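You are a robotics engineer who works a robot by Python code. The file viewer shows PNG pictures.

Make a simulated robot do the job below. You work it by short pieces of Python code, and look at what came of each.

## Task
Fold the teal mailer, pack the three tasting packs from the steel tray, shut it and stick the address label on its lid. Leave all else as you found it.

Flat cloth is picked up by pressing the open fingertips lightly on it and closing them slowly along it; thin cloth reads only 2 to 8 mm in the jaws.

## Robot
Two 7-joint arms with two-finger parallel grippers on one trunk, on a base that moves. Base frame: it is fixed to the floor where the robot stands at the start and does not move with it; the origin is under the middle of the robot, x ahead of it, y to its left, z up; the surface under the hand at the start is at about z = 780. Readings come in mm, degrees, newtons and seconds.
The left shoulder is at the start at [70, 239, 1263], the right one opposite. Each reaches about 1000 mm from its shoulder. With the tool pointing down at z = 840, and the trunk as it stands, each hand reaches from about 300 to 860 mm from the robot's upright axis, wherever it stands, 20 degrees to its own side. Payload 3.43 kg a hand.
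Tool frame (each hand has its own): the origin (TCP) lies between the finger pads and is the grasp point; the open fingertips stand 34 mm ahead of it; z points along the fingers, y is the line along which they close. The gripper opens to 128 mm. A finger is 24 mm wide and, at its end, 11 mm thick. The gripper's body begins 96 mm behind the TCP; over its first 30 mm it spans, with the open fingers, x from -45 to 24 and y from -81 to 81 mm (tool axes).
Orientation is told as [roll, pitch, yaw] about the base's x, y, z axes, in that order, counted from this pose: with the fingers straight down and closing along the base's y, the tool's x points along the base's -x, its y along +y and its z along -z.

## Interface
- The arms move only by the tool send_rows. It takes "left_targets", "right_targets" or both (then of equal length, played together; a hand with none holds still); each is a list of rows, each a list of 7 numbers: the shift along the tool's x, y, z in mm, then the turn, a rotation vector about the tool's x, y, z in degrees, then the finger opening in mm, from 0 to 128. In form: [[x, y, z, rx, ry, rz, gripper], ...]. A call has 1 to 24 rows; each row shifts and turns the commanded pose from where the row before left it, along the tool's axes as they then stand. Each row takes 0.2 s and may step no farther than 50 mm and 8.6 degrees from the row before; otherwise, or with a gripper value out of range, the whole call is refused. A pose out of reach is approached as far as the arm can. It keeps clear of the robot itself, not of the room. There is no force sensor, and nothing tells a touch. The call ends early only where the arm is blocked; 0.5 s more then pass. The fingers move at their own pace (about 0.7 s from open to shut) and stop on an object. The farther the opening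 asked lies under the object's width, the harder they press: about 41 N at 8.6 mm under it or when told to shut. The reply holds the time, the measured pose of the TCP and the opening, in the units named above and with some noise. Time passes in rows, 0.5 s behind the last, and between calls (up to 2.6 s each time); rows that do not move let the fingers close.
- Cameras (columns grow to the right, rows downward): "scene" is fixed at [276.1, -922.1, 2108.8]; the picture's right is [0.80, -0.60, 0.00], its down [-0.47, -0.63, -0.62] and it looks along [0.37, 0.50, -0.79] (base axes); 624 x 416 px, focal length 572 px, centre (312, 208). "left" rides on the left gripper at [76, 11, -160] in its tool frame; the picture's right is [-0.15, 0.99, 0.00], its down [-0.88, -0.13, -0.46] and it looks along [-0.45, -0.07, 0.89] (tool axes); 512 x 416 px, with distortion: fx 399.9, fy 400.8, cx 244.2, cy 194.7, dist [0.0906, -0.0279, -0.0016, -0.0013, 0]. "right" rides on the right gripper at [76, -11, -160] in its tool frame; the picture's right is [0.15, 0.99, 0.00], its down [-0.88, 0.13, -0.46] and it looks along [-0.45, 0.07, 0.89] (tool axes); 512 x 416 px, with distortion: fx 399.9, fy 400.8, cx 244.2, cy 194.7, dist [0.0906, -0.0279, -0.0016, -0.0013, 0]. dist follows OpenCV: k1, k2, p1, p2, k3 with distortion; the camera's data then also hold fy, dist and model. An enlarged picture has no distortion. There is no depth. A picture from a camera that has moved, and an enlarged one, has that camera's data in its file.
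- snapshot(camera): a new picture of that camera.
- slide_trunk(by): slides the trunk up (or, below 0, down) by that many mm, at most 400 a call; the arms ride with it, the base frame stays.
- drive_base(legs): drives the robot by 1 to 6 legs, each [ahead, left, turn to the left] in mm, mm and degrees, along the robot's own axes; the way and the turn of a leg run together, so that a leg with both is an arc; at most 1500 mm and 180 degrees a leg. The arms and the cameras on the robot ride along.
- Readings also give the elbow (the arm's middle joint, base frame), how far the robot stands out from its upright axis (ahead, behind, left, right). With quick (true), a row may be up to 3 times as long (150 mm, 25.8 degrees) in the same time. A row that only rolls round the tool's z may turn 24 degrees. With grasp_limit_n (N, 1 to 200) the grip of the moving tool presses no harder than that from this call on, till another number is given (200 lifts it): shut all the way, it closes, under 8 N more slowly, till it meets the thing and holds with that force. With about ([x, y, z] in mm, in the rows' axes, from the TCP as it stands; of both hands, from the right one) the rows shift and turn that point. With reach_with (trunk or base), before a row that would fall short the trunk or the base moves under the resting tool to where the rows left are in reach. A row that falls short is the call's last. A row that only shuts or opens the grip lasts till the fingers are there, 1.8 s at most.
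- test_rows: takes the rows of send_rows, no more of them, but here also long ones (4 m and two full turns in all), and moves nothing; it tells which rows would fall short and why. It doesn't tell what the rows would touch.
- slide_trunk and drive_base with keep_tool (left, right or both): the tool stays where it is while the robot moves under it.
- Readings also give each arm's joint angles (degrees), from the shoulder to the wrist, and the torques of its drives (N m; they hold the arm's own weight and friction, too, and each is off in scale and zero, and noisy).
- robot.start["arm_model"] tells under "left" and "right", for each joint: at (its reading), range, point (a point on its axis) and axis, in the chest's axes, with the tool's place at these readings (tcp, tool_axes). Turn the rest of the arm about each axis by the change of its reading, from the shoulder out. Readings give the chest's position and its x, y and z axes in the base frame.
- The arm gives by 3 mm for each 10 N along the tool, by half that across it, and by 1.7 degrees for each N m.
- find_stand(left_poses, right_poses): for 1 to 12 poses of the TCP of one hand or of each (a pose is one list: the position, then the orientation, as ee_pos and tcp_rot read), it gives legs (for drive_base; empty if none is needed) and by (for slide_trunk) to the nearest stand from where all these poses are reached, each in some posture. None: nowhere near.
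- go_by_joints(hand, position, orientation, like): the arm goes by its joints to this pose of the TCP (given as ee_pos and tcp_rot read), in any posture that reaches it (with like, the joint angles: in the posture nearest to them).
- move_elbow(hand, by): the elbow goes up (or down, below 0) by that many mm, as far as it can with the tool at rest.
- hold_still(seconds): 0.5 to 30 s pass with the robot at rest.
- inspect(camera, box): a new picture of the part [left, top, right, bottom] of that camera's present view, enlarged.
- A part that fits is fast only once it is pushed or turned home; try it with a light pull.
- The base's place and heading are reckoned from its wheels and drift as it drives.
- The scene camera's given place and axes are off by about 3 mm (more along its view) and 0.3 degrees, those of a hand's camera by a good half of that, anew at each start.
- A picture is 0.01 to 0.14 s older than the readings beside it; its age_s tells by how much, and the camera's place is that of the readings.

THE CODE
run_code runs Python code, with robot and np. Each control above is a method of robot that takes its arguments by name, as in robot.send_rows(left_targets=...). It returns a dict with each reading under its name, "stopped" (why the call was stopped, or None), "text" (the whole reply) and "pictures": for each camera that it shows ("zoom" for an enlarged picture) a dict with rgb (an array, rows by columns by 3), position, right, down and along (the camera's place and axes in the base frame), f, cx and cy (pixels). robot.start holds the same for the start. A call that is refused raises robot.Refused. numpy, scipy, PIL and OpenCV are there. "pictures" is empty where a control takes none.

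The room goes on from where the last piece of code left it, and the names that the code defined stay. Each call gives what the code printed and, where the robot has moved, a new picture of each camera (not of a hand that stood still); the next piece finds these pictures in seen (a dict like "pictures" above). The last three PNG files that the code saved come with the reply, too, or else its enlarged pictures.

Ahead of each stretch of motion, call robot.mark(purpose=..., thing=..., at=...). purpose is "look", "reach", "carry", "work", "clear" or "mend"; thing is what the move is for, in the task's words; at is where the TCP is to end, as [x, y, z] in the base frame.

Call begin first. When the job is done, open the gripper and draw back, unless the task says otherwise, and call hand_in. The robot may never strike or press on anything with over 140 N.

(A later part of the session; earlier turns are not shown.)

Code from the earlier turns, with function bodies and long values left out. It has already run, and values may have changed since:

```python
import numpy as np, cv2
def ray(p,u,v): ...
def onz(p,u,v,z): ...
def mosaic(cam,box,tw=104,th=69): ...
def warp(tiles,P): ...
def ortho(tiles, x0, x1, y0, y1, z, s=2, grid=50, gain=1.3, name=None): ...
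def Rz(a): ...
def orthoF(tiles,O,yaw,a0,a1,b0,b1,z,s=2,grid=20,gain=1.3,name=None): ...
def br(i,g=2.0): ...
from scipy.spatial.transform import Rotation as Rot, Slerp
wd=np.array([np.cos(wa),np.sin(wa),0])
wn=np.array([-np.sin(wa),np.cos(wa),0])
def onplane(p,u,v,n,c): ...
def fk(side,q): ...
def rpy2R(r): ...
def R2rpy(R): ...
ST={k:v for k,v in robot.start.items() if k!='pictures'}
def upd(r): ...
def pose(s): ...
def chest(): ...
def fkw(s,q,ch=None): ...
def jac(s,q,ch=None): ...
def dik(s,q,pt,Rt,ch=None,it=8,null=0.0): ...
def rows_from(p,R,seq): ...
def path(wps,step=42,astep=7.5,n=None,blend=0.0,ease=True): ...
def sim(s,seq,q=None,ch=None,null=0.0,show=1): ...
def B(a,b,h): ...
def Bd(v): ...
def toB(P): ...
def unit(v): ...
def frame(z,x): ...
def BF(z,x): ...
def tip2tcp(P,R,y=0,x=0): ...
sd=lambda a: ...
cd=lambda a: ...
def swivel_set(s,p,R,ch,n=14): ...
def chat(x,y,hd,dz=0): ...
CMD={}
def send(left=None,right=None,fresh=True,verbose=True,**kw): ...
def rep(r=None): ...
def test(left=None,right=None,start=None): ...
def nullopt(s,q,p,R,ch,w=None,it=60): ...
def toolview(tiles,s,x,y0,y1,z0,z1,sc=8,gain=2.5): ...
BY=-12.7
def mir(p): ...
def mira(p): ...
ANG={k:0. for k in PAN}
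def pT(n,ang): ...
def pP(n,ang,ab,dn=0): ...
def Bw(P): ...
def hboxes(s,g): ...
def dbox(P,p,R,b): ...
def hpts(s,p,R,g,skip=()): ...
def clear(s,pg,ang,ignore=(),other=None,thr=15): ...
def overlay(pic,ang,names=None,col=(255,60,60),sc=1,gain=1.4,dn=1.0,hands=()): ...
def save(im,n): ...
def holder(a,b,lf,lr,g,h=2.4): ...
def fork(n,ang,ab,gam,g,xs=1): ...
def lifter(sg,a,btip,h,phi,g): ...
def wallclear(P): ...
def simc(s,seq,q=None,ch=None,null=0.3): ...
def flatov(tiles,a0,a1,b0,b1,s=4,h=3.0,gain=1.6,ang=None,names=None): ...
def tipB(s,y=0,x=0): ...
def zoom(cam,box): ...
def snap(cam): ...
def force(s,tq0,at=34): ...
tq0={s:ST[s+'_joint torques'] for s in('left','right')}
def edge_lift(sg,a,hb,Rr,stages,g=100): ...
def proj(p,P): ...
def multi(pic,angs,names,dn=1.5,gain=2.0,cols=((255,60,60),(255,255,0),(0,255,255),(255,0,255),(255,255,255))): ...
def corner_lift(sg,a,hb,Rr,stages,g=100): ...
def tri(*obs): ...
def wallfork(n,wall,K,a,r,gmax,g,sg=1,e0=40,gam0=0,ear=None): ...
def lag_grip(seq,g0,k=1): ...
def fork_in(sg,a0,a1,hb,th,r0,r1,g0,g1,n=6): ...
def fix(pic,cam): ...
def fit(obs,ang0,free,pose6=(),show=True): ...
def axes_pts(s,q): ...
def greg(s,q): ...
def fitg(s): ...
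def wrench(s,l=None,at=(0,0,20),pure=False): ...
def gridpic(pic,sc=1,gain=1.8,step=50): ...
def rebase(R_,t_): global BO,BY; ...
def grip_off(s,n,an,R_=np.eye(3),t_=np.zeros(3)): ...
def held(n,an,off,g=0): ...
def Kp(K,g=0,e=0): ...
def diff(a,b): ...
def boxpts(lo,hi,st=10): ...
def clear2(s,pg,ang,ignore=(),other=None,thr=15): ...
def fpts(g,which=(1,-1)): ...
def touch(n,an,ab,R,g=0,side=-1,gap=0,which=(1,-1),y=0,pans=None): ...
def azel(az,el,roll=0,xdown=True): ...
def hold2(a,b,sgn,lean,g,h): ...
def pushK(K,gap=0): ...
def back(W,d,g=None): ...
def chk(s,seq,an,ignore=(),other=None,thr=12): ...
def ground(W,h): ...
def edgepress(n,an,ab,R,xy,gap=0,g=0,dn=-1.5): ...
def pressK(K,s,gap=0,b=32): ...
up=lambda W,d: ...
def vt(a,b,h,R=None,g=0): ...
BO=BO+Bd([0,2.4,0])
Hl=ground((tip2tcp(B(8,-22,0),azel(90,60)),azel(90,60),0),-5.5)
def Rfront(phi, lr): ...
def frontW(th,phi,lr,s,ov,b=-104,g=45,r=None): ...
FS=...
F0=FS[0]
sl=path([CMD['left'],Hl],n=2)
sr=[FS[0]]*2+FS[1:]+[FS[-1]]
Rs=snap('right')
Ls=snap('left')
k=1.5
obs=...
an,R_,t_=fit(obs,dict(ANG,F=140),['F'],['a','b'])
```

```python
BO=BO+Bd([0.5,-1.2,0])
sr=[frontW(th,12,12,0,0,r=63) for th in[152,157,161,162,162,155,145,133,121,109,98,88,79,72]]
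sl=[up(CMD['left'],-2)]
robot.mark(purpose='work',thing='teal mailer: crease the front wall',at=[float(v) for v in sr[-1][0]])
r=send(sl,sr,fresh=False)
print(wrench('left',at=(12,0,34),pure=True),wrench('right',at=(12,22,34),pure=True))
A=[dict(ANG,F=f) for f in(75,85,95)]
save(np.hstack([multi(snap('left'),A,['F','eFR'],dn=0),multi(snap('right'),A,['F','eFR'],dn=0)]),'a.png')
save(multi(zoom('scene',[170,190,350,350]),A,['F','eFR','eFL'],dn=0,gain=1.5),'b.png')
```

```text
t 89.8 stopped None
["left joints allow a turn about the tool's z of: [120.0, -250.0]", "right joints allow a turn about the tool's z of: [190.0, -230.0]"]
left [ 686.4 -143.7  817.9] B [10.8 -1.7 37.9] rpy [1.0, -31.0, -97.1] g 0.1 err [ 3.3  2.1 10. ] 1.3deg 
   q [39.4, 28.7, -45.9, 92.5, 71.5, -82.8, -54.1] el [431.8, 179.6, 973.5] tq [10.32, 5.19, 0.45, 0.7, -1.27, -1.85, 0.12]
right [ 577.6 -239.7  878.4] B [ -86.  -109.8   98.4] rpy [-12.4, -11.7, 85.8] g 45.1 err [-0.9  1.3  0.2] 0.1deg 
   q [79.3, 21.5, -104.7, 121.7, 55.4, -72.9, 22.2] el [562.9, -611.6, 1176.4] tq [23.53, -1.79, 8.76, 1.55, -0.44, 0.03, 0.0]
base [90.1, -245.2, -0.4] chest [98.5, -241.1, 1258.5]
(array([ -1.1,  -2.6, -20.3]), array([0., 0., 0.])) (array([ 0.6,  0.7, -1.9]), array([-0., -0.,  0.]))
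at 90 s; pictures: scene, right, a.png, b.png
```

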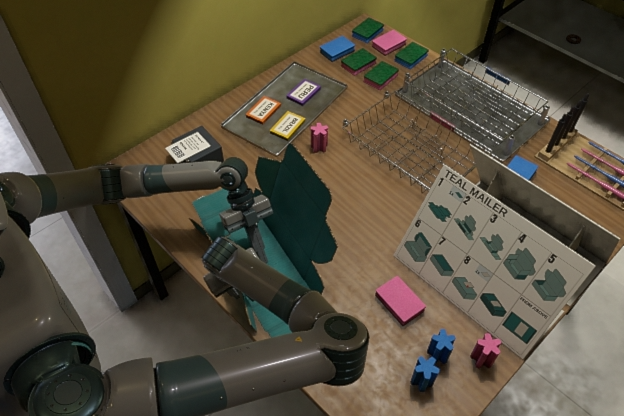

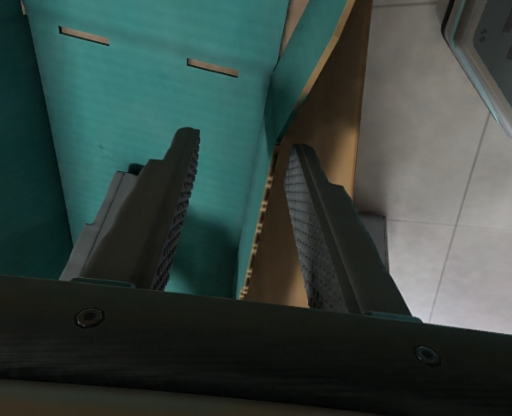

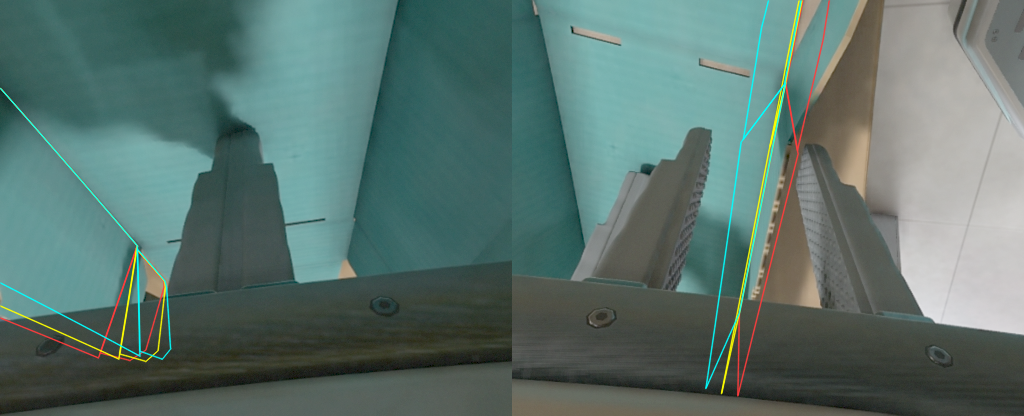

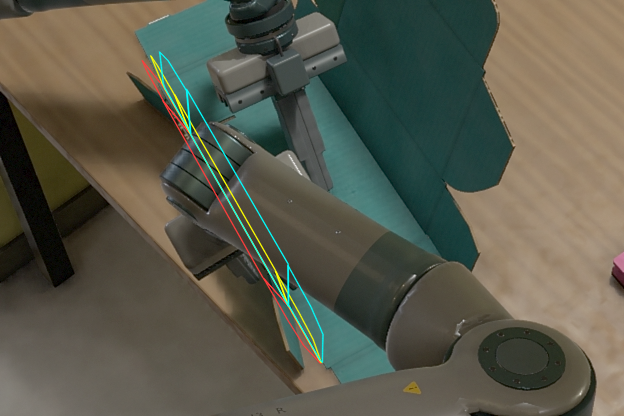

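```python
za=zoom('scene',[185,200,245,245]);zb=zoom('scene',[235,290,295,340]);zr=zoom('right',[220,0,400,170])
save(np.hstack([gridpic(za),gridpic(zb),gridpic(zr,gain=2.2)]),'a.png');print(za['rgb'].shape,zb['rgb'].shape,zr['rgb'].shape)
```

```text
(416, 624, 3) (416, 624, 3) (416, 512, 3)
at 90 s; pictures: a.png
```

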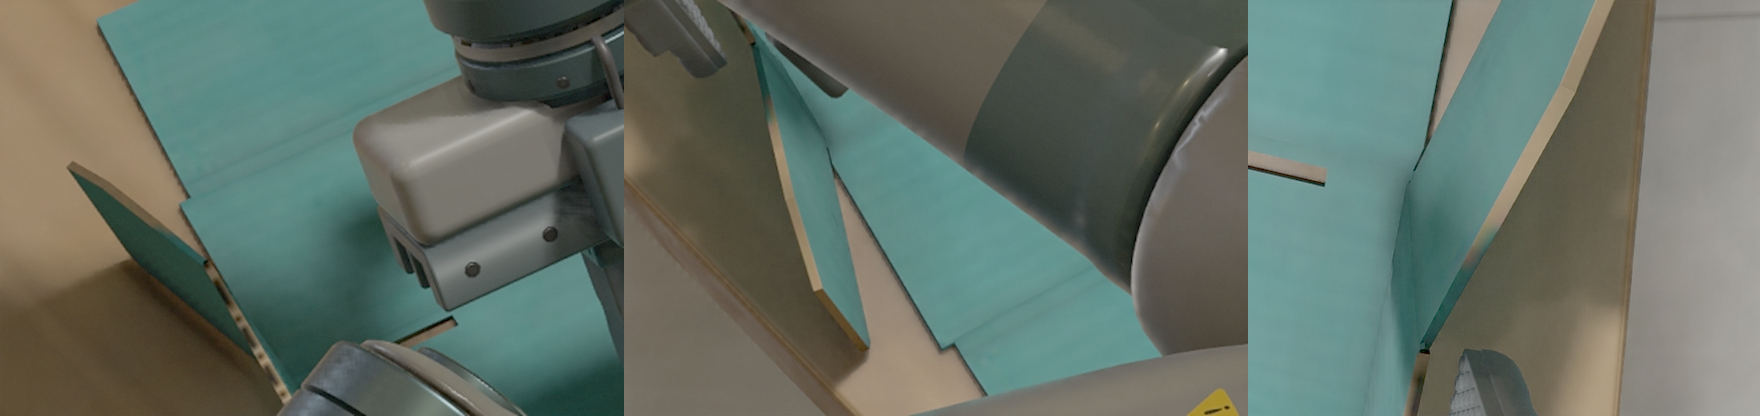

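```python
obs=[(za,71,165,'eFL',(-139,195),0),(za,208,263,'F',(-157.5,120.5),0),(za,181,205,'oL',(-80.7,203),1.5),(za,98,19,'iL',(-73.3,284.5),1.5),(za,455,319,'base',(-25.5,116.3),1.5),
(zb,818-624,290,'eFR',(-139,-195),0),(zb,865-624,349,'eFR',(-86,-195),0),(zb,751-624,45,'F',(-157.5,-120.5),0),(zb,943-624,348,'oR',(-80.7,-203),1.5),
(zr,1423-1248,352,'F',(-157.5,-120.5),0),(zr,1570-1248,89,'eFR',(-151,-170),0),(zr,1326-1248,178,'base',(-58,-116.8),1.5)]
an,R_,t_=fit(obs,dict(ANG,F=77,eFL=-20,eFR=-20),['F','eFL','eFR'],['a','b','rz'])
rebase(R_,t_);ANG.update(an)
def earpush(n,es,s=42,r=54,el=55,an0=None,gaps=None):
    sg=1 if n[-1]=='L' else -1;sa=1 if n[1]=='K' else -1;R=azel(90*sg,el);out=[];A=[]
    for i,e in enumerate(es):
        an=dict(an0 or ANG);an[n]=e;A.append(an)
        out.append(touch(n,an,(sa*(79.3+s),sg*(120.5+r)),R,gap=gaps[i] if gaps else 0))
    return out,A
es=[ANG['eFR'],-5,12,30,48,66,82,95,104,109,110]
EP,EA=earpush('eFR',es)
chk('right',EP,EA,other=CMD['left'],thr=8)
E0=earpush('eFR',[ANG['eFR']],gaps=[10])[0][0]
Rn=(*pose('right'),45)
sr=path([Rn,(Rn[0]+Bd([-6,-8,34]),Rn[1],40),(E0[0]+Bd([-12,5,58]),E0[1],0),E0],step=30,blend=14)
print(len(sr));chk('right',sr,ANG,thr=8);print(test(None,sr+EP))
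```

```text
{'F': 77.5, 'eFL': -16.0, 'eFR': -16.2, 'a': 0.3, 'b': -0.3, 'rz': 0.7} res [0.1 0.8 1.2 0.3 1.5 2.1 2.7 1.4 2.3 2.1 3.2 3. ]
  right 0 [-122. -167.   35.] {'eFR': ('f-', -1.1)}
  right 1 [-110. -173.   38.] {'eFR': ('f-', 0.5)}
  right 2 [ -93. -177.   41.] {'eFR': ('f-', 1.1)}
  right 3 [ -76. -176.   45.] {'eFR': ('f-', 1.9)}
  right 4 [ -60. -169.   49.] {'eFR': ('f-', 1.6)}
  right 5 [ -46. -156.   52.] {'eFR': ('f-', 2.2)}
  right 6 [ -38. -141.   54.] {'eFR': ('f-', 2.3)}
  right 7 [ -35. -128.   54.] {'eFR': ('f+', 1.9)}
  right 8 [ -34. -120.   54.] {'eFR': ('f+', 2.2)}
  right 9 [ -34. -116.   54.] {'eFR': ('f+', 2.0)}
  right 10 [ -34. -115.   54.] {'eFR': ('f+', 1.9)}
8
  right 0 [ -83. -105.   82.] {'F': ('f+', 8.0)}
every row is in reach
at 90 s; pictures: scene
```

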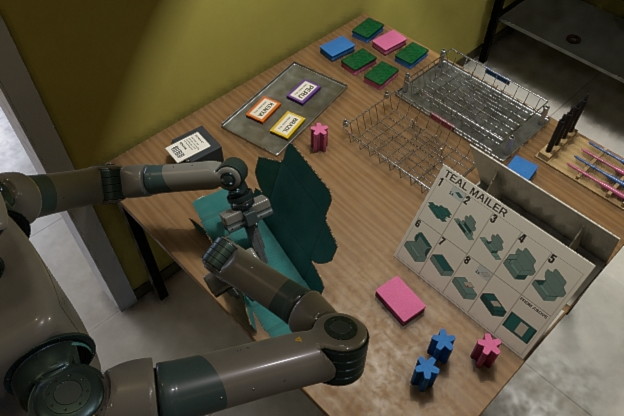

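```python
ret=[(EP[-1][0]+Bd([2,-14,0]),EP[-1][1],0),(EP[-1][0]+Bd([6,-36,2]),EP[-1][1],0),(EP[-1][0]+Bd([14,-62,6]),EP[-1][1],0)]
robot.mark(purpose='work',thing='teal mailer: fold the front-right ear in',at=[float(v) for v in EP[-1][0]])
r=send(None,sr+EP+ret)
A=[dict(ANG,eFR=f) for f in(60,80,100)]
save(np.hstack([multi(snap('left'),A,['eFR'],dn=0),multi(snap('right'),A,['eFR','F'],dn=0)]),'a.png')
save(multi(zoom('scene',[200,230,350,350]),A,['F','eFR'],dn=0,gain=1.5),'b.png')
```

```text
t 94.6 stopped None
["right joints allow a turn about the tool's z of: [190.0, -150.0]"]
left [ 686.4 -143.8  817.9] B [10.5 -1.6 37.9] rpy [1.0, -30.9, -97.1] g 0.1 err [ 3.4  2.  10. ] 1.3deg 
   q [39.3, 28.7, -46.0, 92.1, 71.3, -82.6, -54.4] el [428.3, 180.1, 976.9] tq [10.4, 4.57, 0.39, 1.01, -1.25, -1.71, 0.01]
right [ 635.8 -334.4  869.4] B [ -19.7 -196.5   89.4] rpy [0.1, -35.0, 84.0] g 0.0 err [ 0.5 -0.   1.1] 0.1deg 
   q [77.3, 43.6, -105.2, 110.1, 84.9, -37.4, -21.3] el [484.2, -758.3, 1181.2] tq [23.29, 0.87, 9.35, 1.43, 0.18, 0.38, -0.02]
base [90.1, -245.1, -0.4] chest [97.4, -242.5, 1262.8]
at 95 s; pictures: scene, right, a.png, b.png
```

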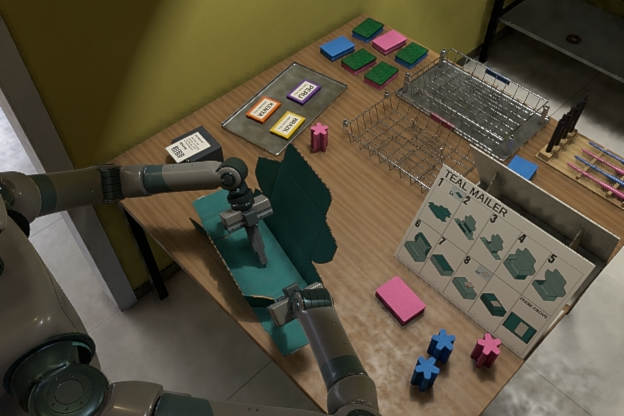

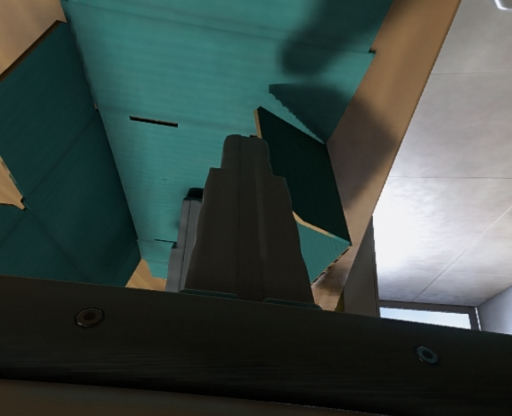

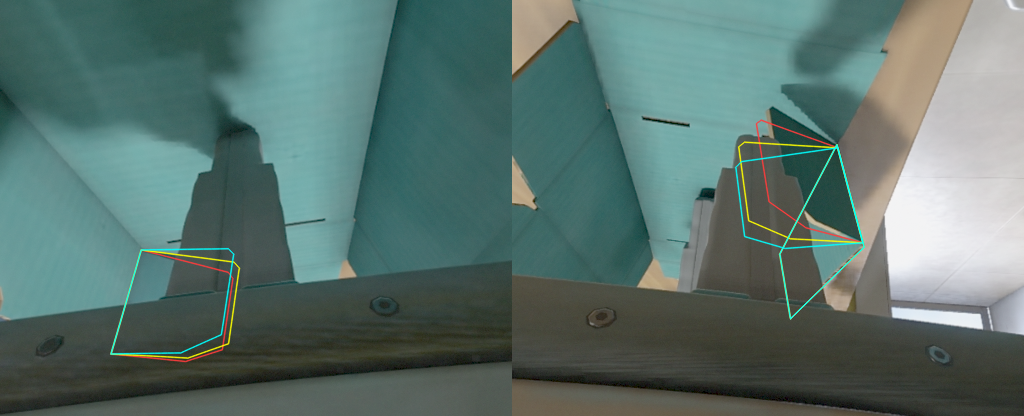

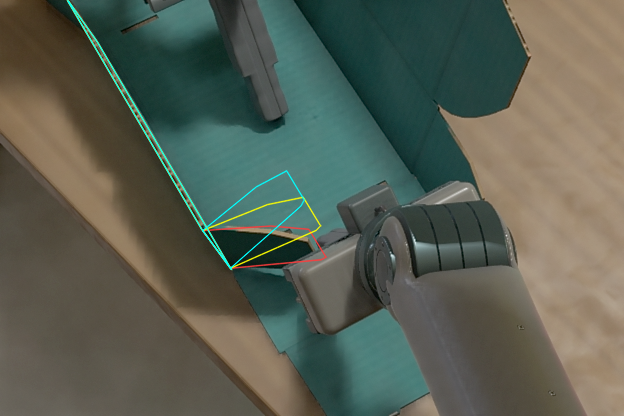

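```python
ANG.update(eFR=50)
es=[0,12,30,48,66,82,95,105,112,114]
EP,EA=earpush('eKR',es,el=52)
chk('right',EP,EA,other=CMD['left'],thr=8)
E0=earpush('eKR',[0],gaps=[9],el=52)[0][0]
Rn=(*pose('right'),0)
sr=path([Rn,(Rn[0]+Bd([30,-42,-4]),Rn[1],0),(E0[0]+Bd([4,-48,14]),E0[1],0),E0],step=36,blend=18)
ret=[(EP[-1][0]+Bd([-2,-16,0]),EP[-1][1],0),(EP[-1][0]+Bd([-8,-42,2]),EP[-1][1],0),(EP[-1][0]+Bd([-20,-72,8]),EP[-1][1],0),(EP[-1][0]+Bd([-30,-100,12]),EP[-1][1],0)]
print(len(sr+EP+ret));chk('right',sr,ANG,thr=10);print(test(None,sr+EP+ret))
```

```text
right 0 [ 110. -174.   36.] {'eKR': ('f+', 0.5)}
  right 1 [  97. -177.   40.] {'eKR': ('f+', 1.2)}
  right 2 [  79. -176.   45.] {'eKR': ('f+', 1.8)}
  right 3 [  64. -169.   50.] {'eKR': ('f+', 1.8)}
  right 4 [  50. -156.   54.] {'eKR': ('f+', 2.0)}
  right 5 [  42. -140.   57.] {'eKR': ('f+', 2.6)}
  right 6 [  39. -127.   57.] {'eKR': ('f-', 1.8)}
  right 7 [  38. -119.   58.] {'eKR': ('f-', 2.1)}
  right 8 [  39. -113.   57.] {'eKR': ('f-', 2.1)}
  right 9 [  39. -111.   57.] {'eKR': ('f-', 2.0), 'dR': ('body', 7.4)}
21
  right 6 [ 118. -174.   34.] {'eKR': ('f+', 9.2)}
every row is in reach
at 95 s; pictures: scene
```

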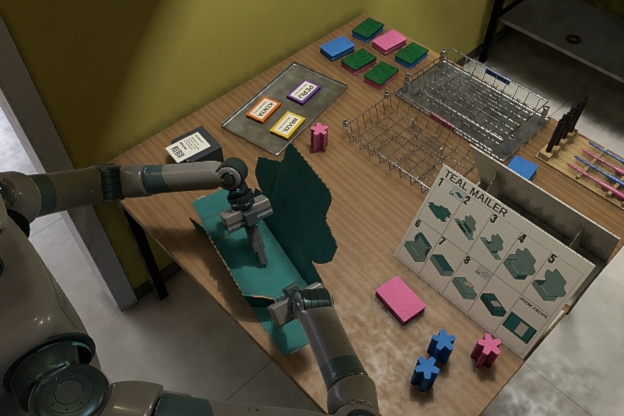

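```python
robot.mark(purpose='work',thing='teal mailer: fold the back-right ear in',at=[float(v) for v in EP[-1][0]])
r=send(None,sr+EP+ret)
A=[dict(ANG,eFR=f,eKR=f) for f in(40,50,60)]
Rs=snap('right');save(gridpic(Rs,2,2),'c.png')
save(np.hstack([multi(snap('left'),A,['eFR','eKR'],dn=0),multi(Rs,A,['eFR','F','eKR','K'],dn=0)]),'a.png')
save(multi(zoom('scene',[200,230,350,350]),A,['F','eFR','eKR','K'],dn=0,gain=1.5),'b.png')
```

```text
t 99.3 stopped None
["right joints allow a turn about the tool's z of: [260.0, -130.0]"]
left [ 686.4 -143.9  817.9] B [10.5 -1.7 37.9] rpy [1.0, -30.9, -97.1] g 0.1 err [ 3.4  1.9 10. ] 1.3deg 
   q [39.5, 28.8, -45.9, 92.5, 71.5, -82.9, -54.0] el [425.9, 178.5, 971.8] tq [10.85, 4.43, 0.06, 0.83, -1.22, -1.67, 0.13]
right [ 661.3 -374.1  874.7] B [   9.8 -233.3   94.7] rpy [-0.4, -38.2, 84.0] g 0.0 err [ 1.  -1.6 -1.5] 0.4deg 
   q [77.4, 47.8, -103.8, 105.8, 97.6, -36.5, -36.8] el [461.9, -779.2, 1182.3] tq [22.58, 1.07, 9.79, 1.15, 0.21, 0.37, -0.01]
base [90.1, -245.1, -0.4] chest [98.1, -244.0, 1258.0]
at 99 s; pictures: scene, right, c.png, a.png, b.png
```

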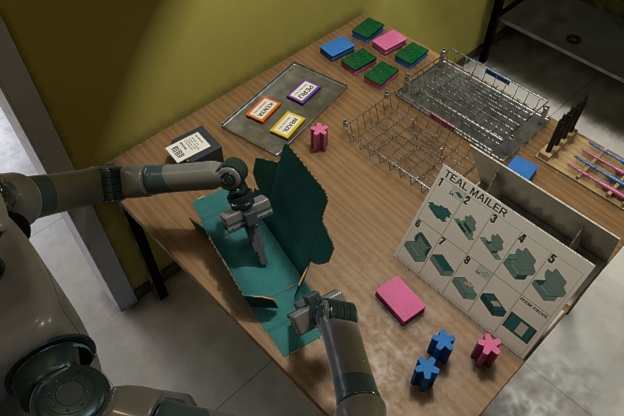

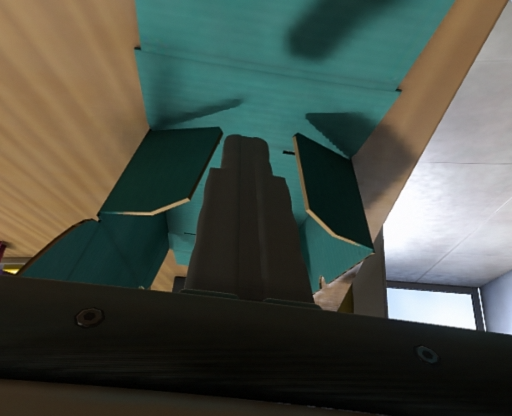

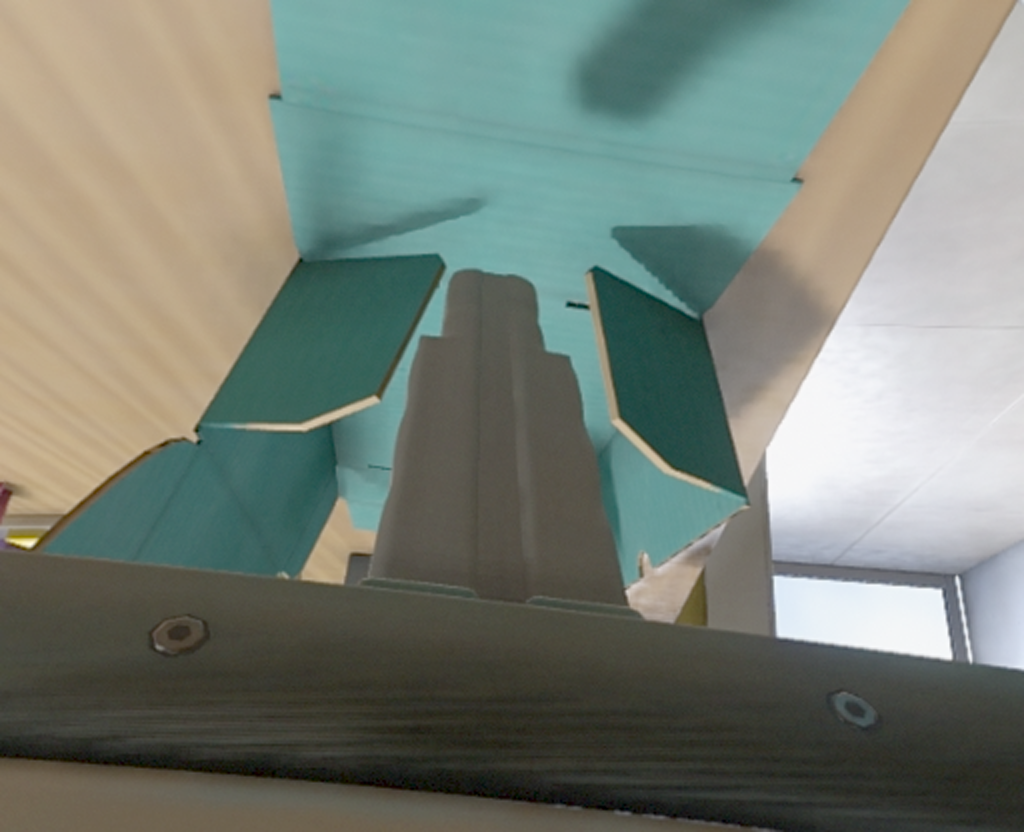

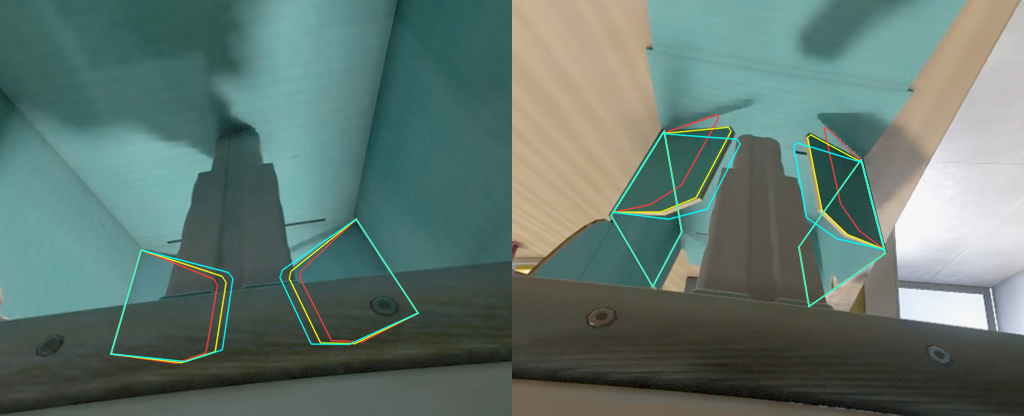

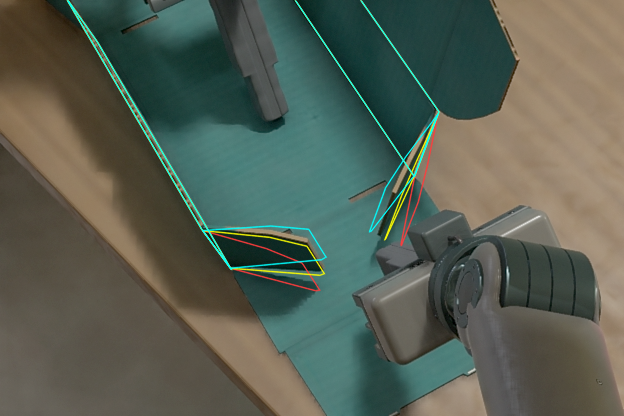

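```python
ANG.update(eFR=52.5,eKR=52.5)
W1=lifter(-1,0,-292,30,3,100);W2=lifter(-1,0,-290,4,3,100)
Rn=(*pose('right'),0)
sr=path([Rn,(W1[0]+Bd([0,-8,22]),W1[1],100),W1],step=30,astep=8,blend=10)+path([W1,W2],n=3)
print(len(sr));chk('right',sr,ANG,other=CMD['left'],thr=10);print(test(None,sr))
robot.mark(purpose='reach',thing='teal mailer: right side panel',at=[float(v) for v in W2[0]])
r=send(None,sr)
print(tipB('right',-50).round(1),tipB('right',50).round(1))
tq0['right']=ST['right_joint torques']
t=mosaic('right',[60,40,440,280],tw=128,th=104)
save(flatov(t,-90,90,-310,-150,s=5,h=3,gain=1.8,ang=ANG),'a.png')
```

```text
17
  right 15 [   0. -241.   12.] {'table': 9.1}
  right 16 [   0. -240.    7.] {'oR': ('f+', 7.8), 'iR': ('f-', 6.0), 'table': 3.4}
every row is in reach
t 103.1 stopped None
["right joints allow a turn about the tool's z of: [90.0, -250.0]"]
left [ 686.4 -143.9  817.9] B [10.5 -1.7 37.9] rpy [0.9, -30.9, -97.1] g 0.1 err [ 3.4  1.9 10. ] 1.2deg 
   q [39.5, 28.8, -45.8, 92.7, 71.5, -83.0, -53.8] el [425.9, 178.5, 971.8] tq [10.17, 4.73, 0.72, 0.46, -1.31, -1.64, -0.04]
right [ 649.9 -380.4  820.1] B [  -0.9 -240.7   40.1] rpy [2.5, 0.2, -5.8] g 100.1 err [-0.9  1.1 -0.5] 0.6deg 
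   q [80.0, 32.2, -107.7, 103.2, 76.4, -67.3, 80.2] el [535.4, -685.4, 1183.8] tq [25.46, -0.96, 9.1, 0.9, -0.09, 0.0, 0.06]
base [90.1, -245.2, -0.4] chest [97.9, -242.8, 1257.0]
[  -0.8 -289.2    4. ] [  -1.2 -189.3    8.3]
at 103 s; pictures: scene, right, a.png
```

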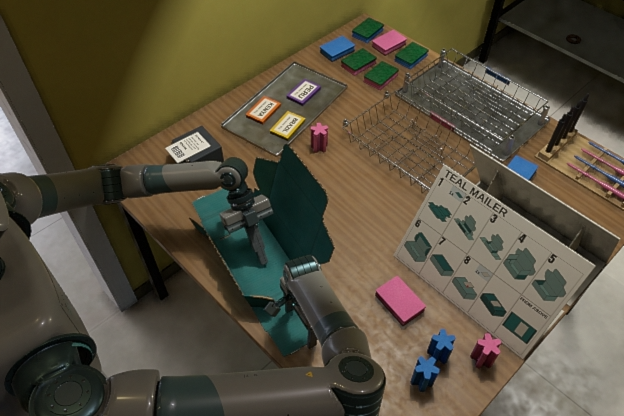

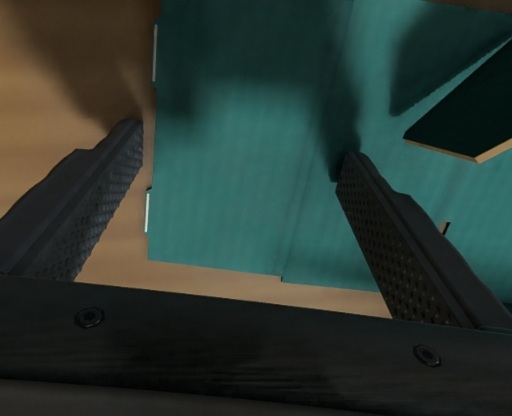

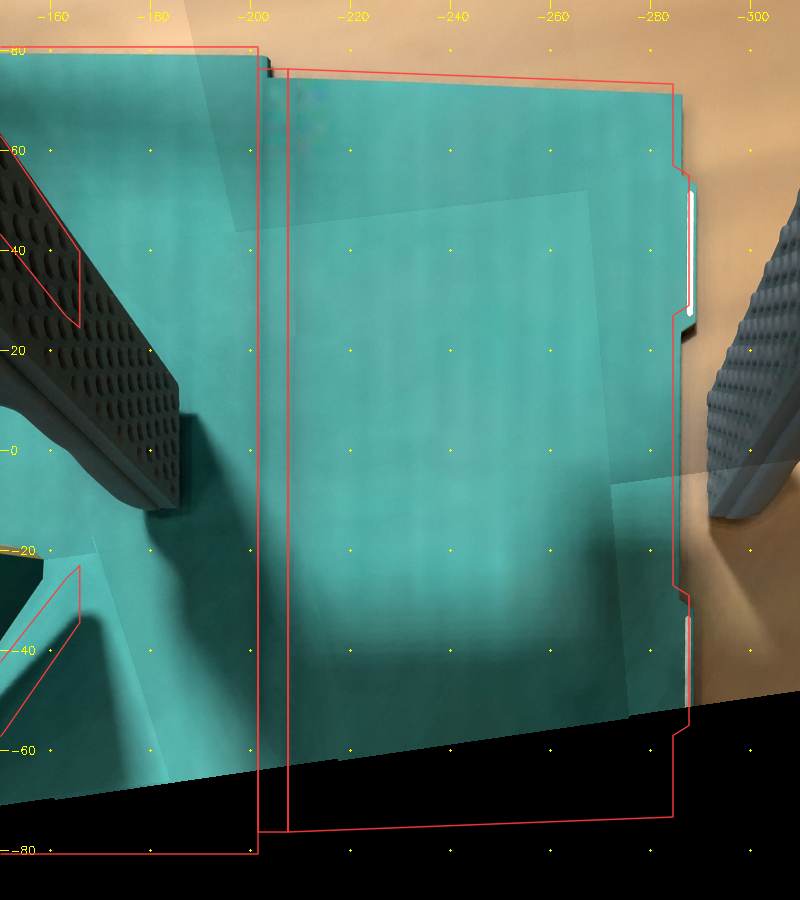

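```python
def firstpass(sg,edge,ov=4.6,a=0,Rr=115,phi=3):
    s=[lifter(sg,a,sg*(edge+3),0.2,phi,100),lifter(sg,a,sg*(edge-0.5),-0.2,phi,100),lifter(sg,a,sg*(edge-ov+1),-0.2,phi,100),lifter(sg,a,sg*(edge-ov),0,phi,100)]
    for y in(3,9,18,28,38,46):
        s.append(lifter(sg,a,sg*(edge-ov-(Rr-np.sqrt(Rr*Rr-y*y))),y,phi,100))
    s+=[lifter(sg,a,sg*(edge+2),44,phi,100),lifter(sg,a,sg*(edge+12),30,phi+2,100)]
    return s
sr=firstpass(-1,284.5)
robot.mark(purpose='work',thing='teal mailer: lift the right side panel',at=[float(v) for v in sr[-1][0]])
r=send(None,sr)
Rs=snap('right')
save(np.hstack([overlay(zoom('right',[60,0,400,300]),ANG,['oR','iR','bR'],dn=1.5,gain=2),overlay(zoom('scene',[250,290,350,365]),ANG,['oR','iR','bR'],dn=1.5)]),'a.png')
```

```text
t 105.9 stopped None
["right joints allow a turn about the tool's z of: [90.0, -250.0]"]
left [ 686.4 -143.8  817.9] B [10.5 -1.6 37.9] rpy [0.9, -30.9, -97.1] g 0.1 err [ 3.4  2.  10. ] 1.2deg 
   q [39.2, 28.7, -45.9, 92.2, 71.3, -82.6, -54.3] el [427.6, 179.6, 977.8] tq [10.28, 4.99, 0.59, 0.95, -1.41, -1.8, 0.03]
right [ 649.6 -389.9  848.1] B [-2.000e-01 -2.502e+02  6.810e+01] rpy [5.4, -0.2, -6.2] g 100.1 err [-0.2 -0.6 -0.1] 0.5deg 
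   q [81.3, 35.5, -106.3, 106.1, 77.4, -66.4, 79.5] el [525.2, -706.7, 1197.5] tq [25.01, 0.02, 9.13, 1.18, -0.11, 0.0, -0.03]
base [90.1, -245.1, -0.4] chest [97.8, -242.6, 1262.0]
at 106 s; pictures: scene, right, a.png
```

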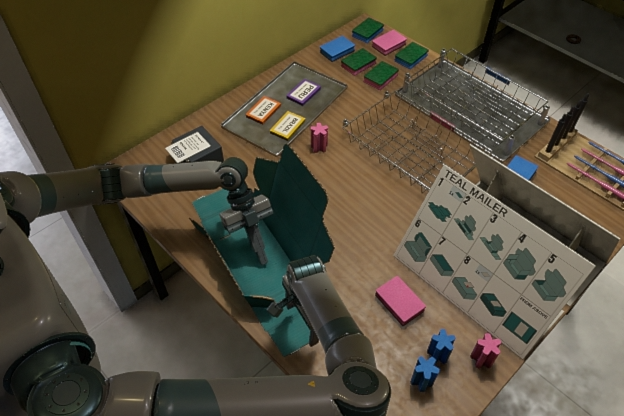

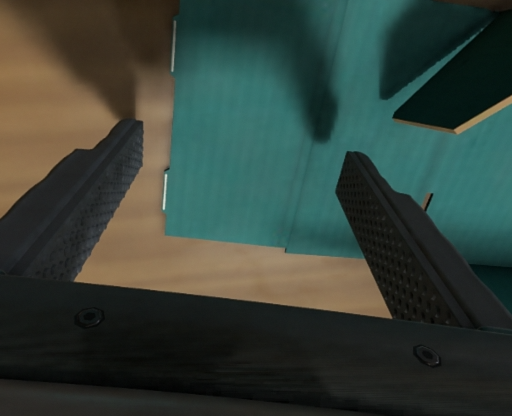

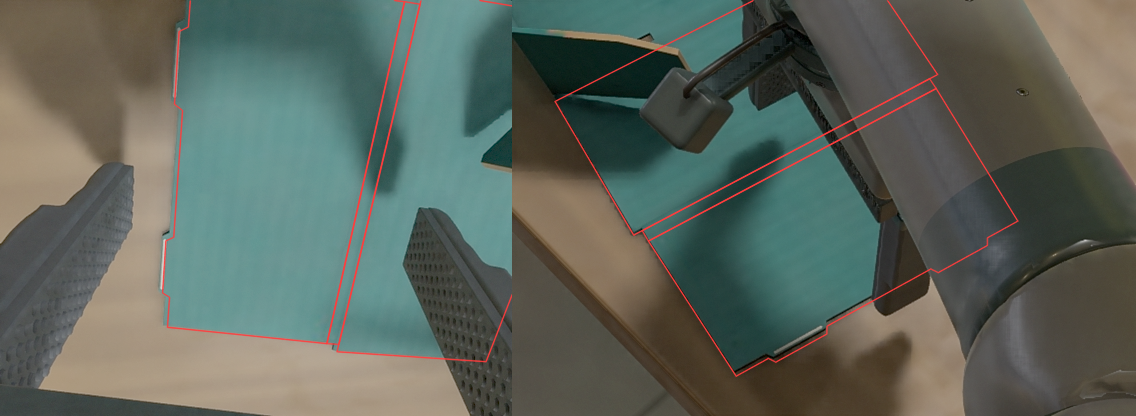

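```python
A=[dict(ANG,oR=o) for o in(0,2,4)]
z1=zoom('scene',[268,330,320,364]);z2=zoom('right',[140,150,225,260]);z3=zoom('right',[240,200,325,270])
save(np.vstack([np.hstack([multi(z1,A,['oR','iR'],gain=1.6),multi(z2,A,['oR','iR']),multi(z3,A,['oR','iR'])]),np.hstack([br(z1['rgb'],1.6),br(z2['rgb'],2),br(z3['rgb'],2)])]),'a.png')
```

```text
at 106 s; pictures: a.png
```

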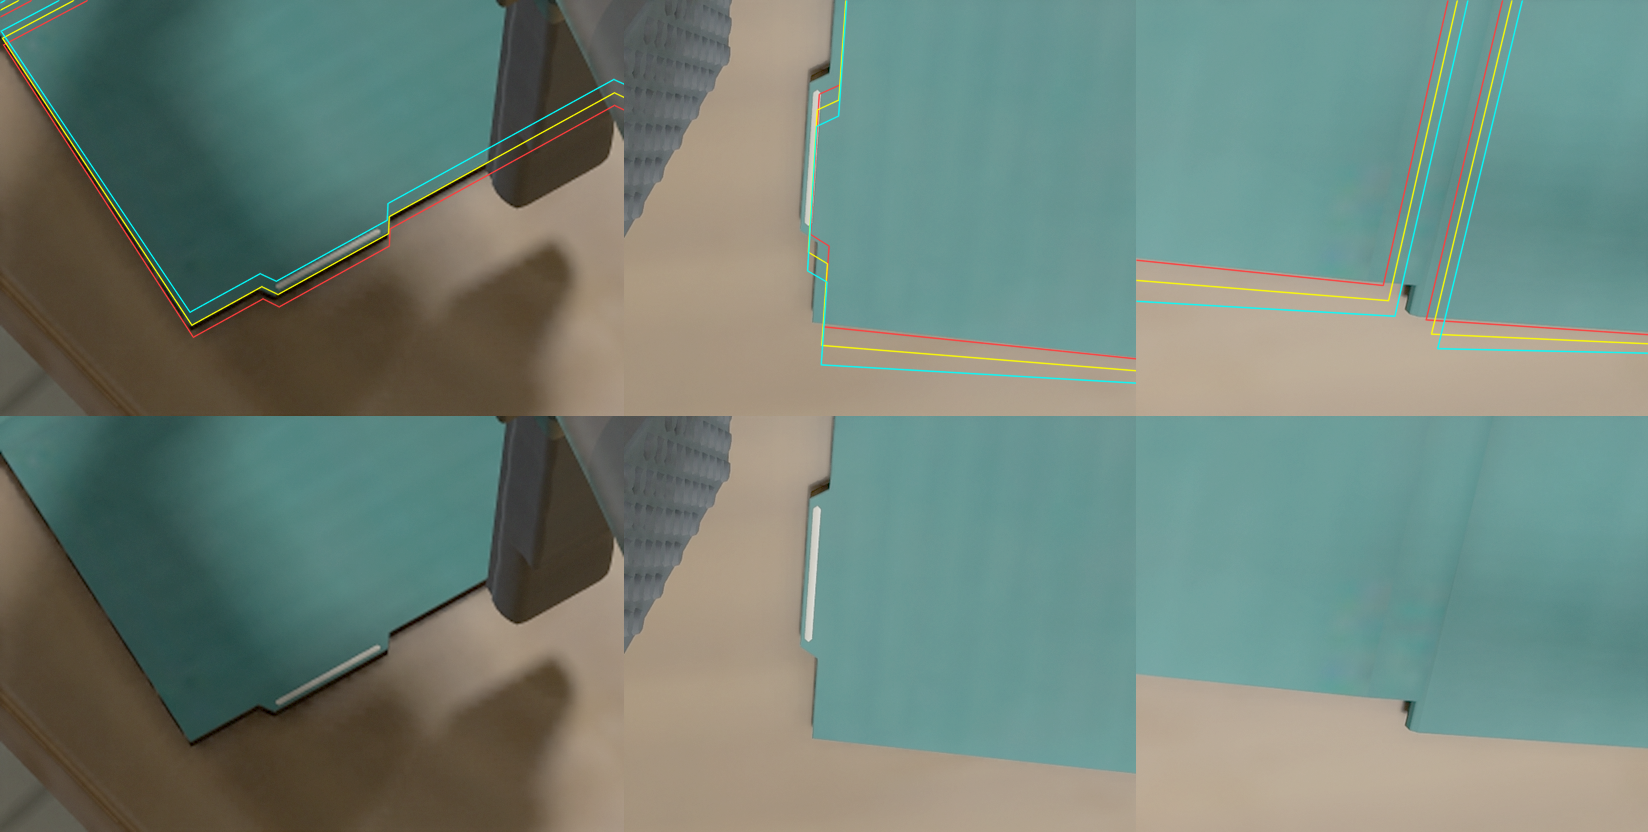

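```python
t2=mosaic('right',[60,0,440,280],tw=128,th=104)
save(np.hstack([flatov(tt,-90,90,-300,-190,s=6,h=3,gain=1.8,ang=ANG) for tt in(t,t2)]),'a.png')
```

```text
at 106 s; pictures: a.png
```

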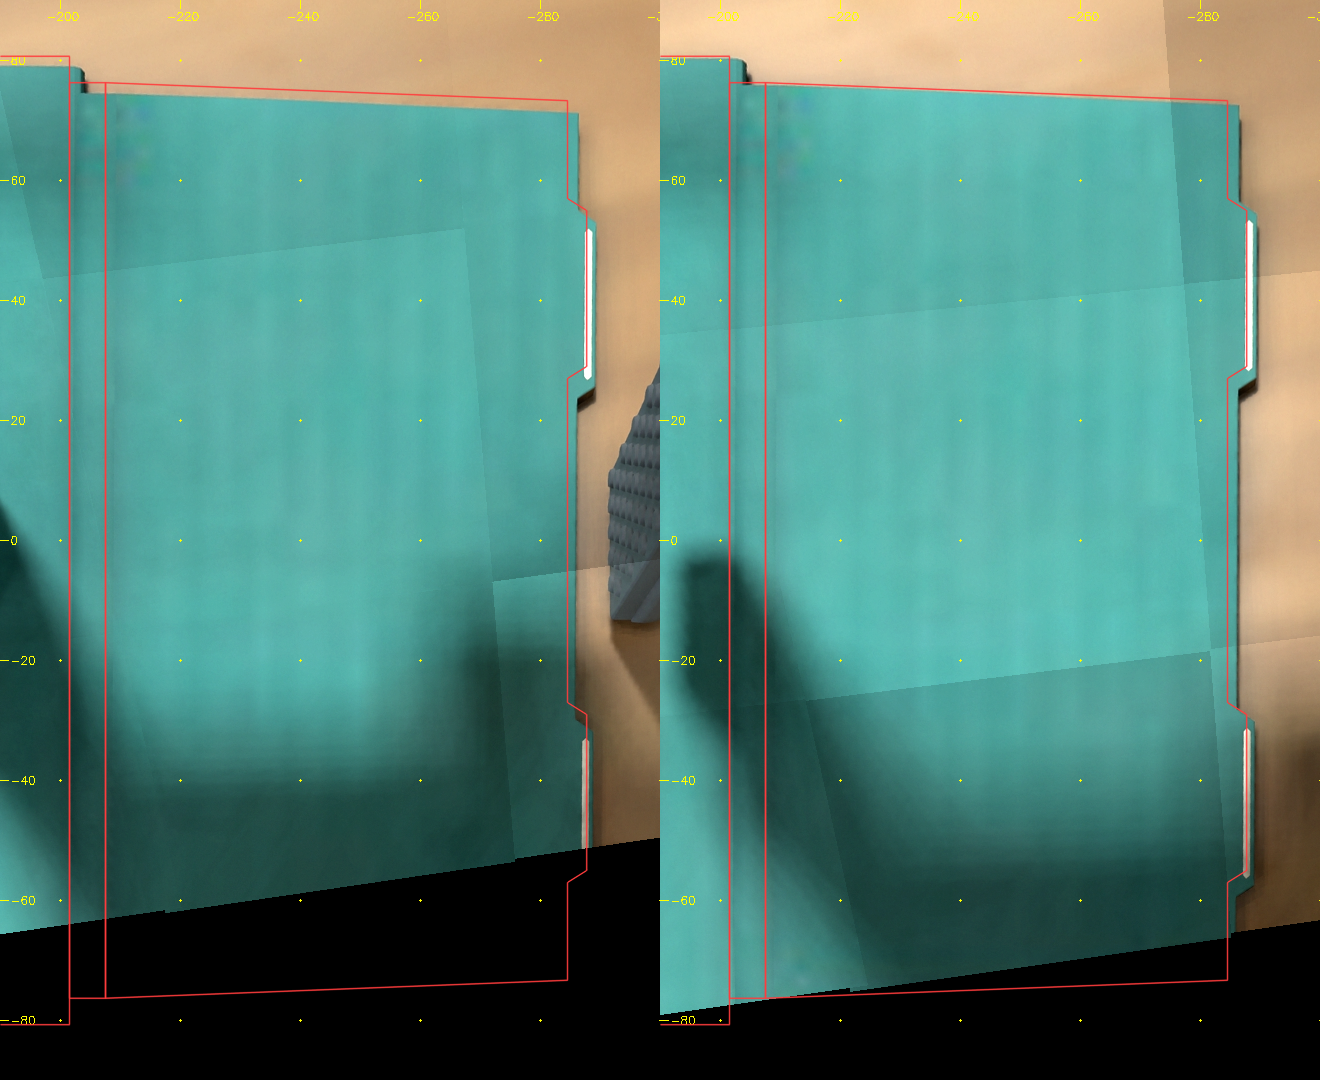

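```python
def lifter2(sg,a,btip,h,phi,rho,g):
    R0=frame([0,0,-1],[-1,0,0])
    Rb=Rot.from_rotvec([-sg*np.radians(phi),0,0]).as_matrix()@Rot.from_rotvec([0,-np.radians(rho),0]).as_matrix()@R0
    R=Rz(BY)@Rb
    return tip2tcp(B(a,btip,h),R,y=sg*g/2),R,g
print(np.abs(lifter2(-1,0,-280,5,20,0,100)[1]-lifter(-1,0,-280,5,20,100)[1]).max(),(Rz(BY).T@lifter2(-1,0,-280,5,0,30,100)[1][:,2]).round(2))
def getunder(sg,edge,ov=4.8,a=0,Rr=120):
    s=[lifter(sg,a,sg*(edge+3),0.2,3,100),lifter(sg,a,sg*(edge-1),-0.2,3,100),lifter(sg,a,sg*(edge-ov+0.8),-0.2,3,100),lifter(sg,a,sg*(edge-ov),0,3,100)]
    for y,phi,rho,si,o in [(4,3,0,0,1),(10,3,4,0,1),(16,3,11,0,1),(21,3,19,0,1),(25,3,27,0,1),(28,4,34,0,1),(30,11,35,0,1),(32,19,35,0,1),(34,27,35,1,1),(36,35,35,3,.9),(38,43,35,7,.7),(41,50,33,14,.3),(46,53,26,22,0),(52,55,18,28,0),(58,56,10,33,0),(64,56,3,37,0),(68,56,0,40,0)]:
        b=edge-ov*o-(Rr-np.sqrt(Rr*Rr-y*y))
        s.append(lifter2(sg,a,sg*(b-si*sd(phi)),y-si*cd(phi),phi,rho,100))
    return s
sr=[lifter(-1,0,-294,18,3,100),lifter(-1,0,-291,5,3,100)]+getunder(-1,284.5)
print(len(sr),test(None,sr))
for w in sr[::3]: print(toB(w[0]+w[1]@[0,-50,34]).round(1),{k:v for k,v in clear2('right',w,ANG,other=CMD['left'],thr=8).items()})
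```

```text
1.1102230246251565e-16 [ 0.5  -0.   -0.87]
23 every row is in reach
[   0. -294.   18.] {}
[ 0.000e+00 -2.835e+02 -2.000e-01] {'oR': ('f+', 3.5), 'iR': ('f-', -0.9), 'table': -0.8}
[  -0.  -279.6    4. ] {'oR': ('f+', 7.8), 'iR': ('f-', 2.2), 'table': 3.4}
[   0.  -277.8   21. ] {'eFR': ('f+r', 4.7)}
[  -0.  -275.9   30. ] {'eFR': ('f+', 6.7)}
[  -0.  -272.9   33.5] {}
[   0.  -257.8   32.8] {}
[  -0.  -235.3   43.3] {}
at 106 s; pictures: scene
```

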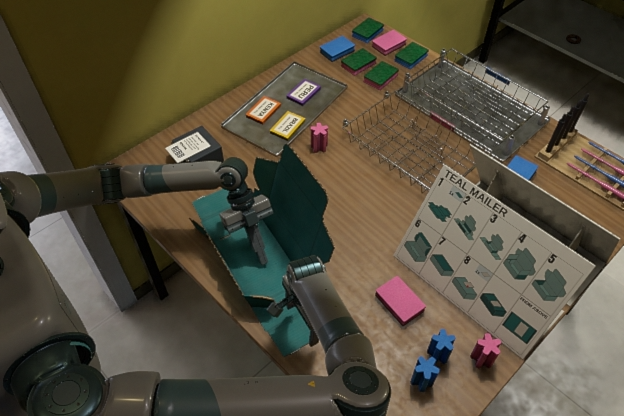

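```python
sr=[lifter(-1,5,-294,18,3,100),lifter(-1,5,-291,5,3,100)]+getunder(-1,284.5,a=5)
robot.mark(purpose='work',thing='teal mailer: lift the right side panel',at=[float(v) for v in sr[-1][0]])
r=send(None,sr)
an=dict(ANG,oR=20,bR=4,iR=4)
save(np.hstack([overlay(snap('right'),an,['oR','iR','bR'],dn=0,gain=2,hands=['right']),overlay(zoom('scene',[230,270,350,365]),an,['oR','iR','bR'],dn=0)]),'a.png')
```

```text
t 111.0 stopped None
["right joints allow a turn about the tool's z of: [40.0, -360.0]"]
left [ 686.4 -143.9  817.9] B [10.5 -1.7 37.9] rpy [0.9, -30.9, -97.1] g 0.1 err [ 3.4  1.9 10. ] 1.2deg 
   q [39.4, 28.8, -46.0, 92.3, 71.5, -82.7, -54.1] el [429.7, 182.5, 976.6] tq [9.88, 4.92, 0.28, 1.05, -1.21, -1.3, 0.02]
right [ 656.4 -372.5  887.8] B [   4.8 -232.2  107.8] rpy [56.1, 0.4, -6.0] g 100.1 err [-0.2 -1.8  1.7] 0.4deg 
   q [94.5, 42.3, -138.8, 102.3, 17.5, 20.8, 140.4] el [496.1, -755.0, 1262.3] tq [24.36, -2.25, 7.53, -0.21, 0.13, 0.53, 0.09]
base [90.0, -245.2, -0.4] chest [98.1, -241.7, 1260.6]
at 111 s; pictures: scene, right, a.png
```

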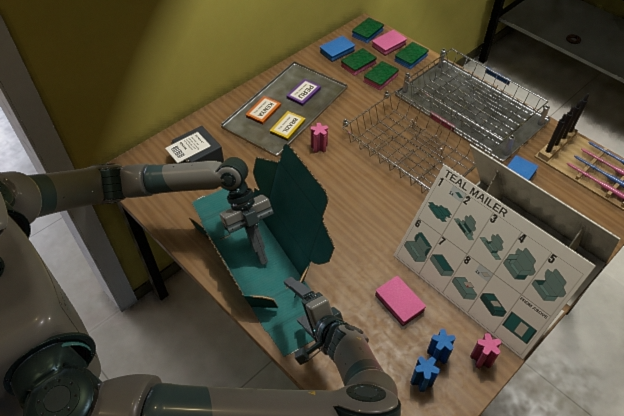

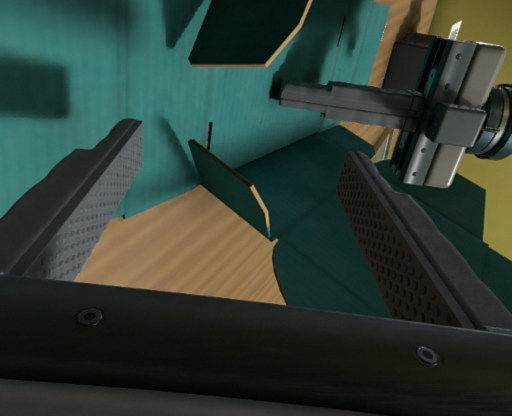

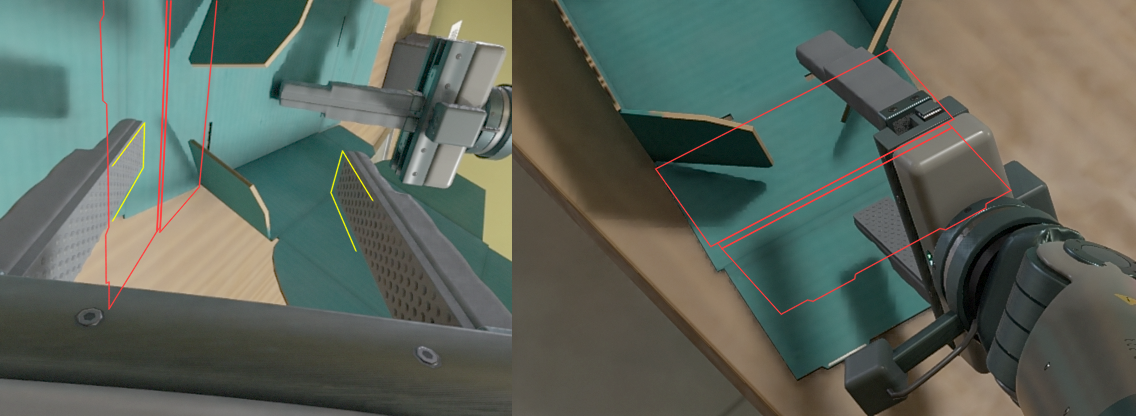

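```python
def post(a,b,h,az,el,g=0):
    R=azel(az,el);return ground((tip2tcp(B(a,b,0),R),R,g),h)
Rp=post(25,-245,-0.5,-100,58)
Rn=(*pose('right'),100)
sr=path([Rn,(up(Rp,45)[0],Rp[1],0),up(Rp,14)],step=30,astep=8,blend=10)+path([up(Rp,14),Rp],n=3)
print(len(sr));chk('right',sr,ANG,other=CMD['left'],thr=10);print(test(None,sr))
BO2=np.r_[(552*wd-220*wn)[:2],780.];BY2=7.2
def carry(W,t,BOa,BYa,BOb,BYb):
    O=BOa+(BOb-BOa)*t;Y=BYa+(BYb-BYa)*t;Rr=Rz(Y-BYa)
    return O+Rr@(W[0]-BOa),Rr@W[1],W[2]
Ld=up(CMD['left'],3.5)
ts=[0.03,0.1,0.2,0.32,0.44,0.56,0.68,0.8,0.9,0.97,1.0,1.015]
dl=[carry(Ld,t,BO,BY,BO2,BY2) for t in ts];dr=[carry(Rp,t,BO,BY,BO2,BY2) for t in ts]
print(BO2,test([Ld]+dl,[sr[-1]]+dr))
```

```text
16
  right 13 [  25. -245.   16.] {'iR': ('f-', 8.0), 'table': 9.4}
  right 14 [  25. -245.    9.] {'iR': ('f-', 1.6), 'table': 2.6}
  right 15 [  25. -245.    6.] {'iR': ('f+', -0.8), 'table': -0.5}
every row is in reach
[ 575.22062651 -149.08128936  780.        ] every row is in reach
at 111 s; pictures: scene
```

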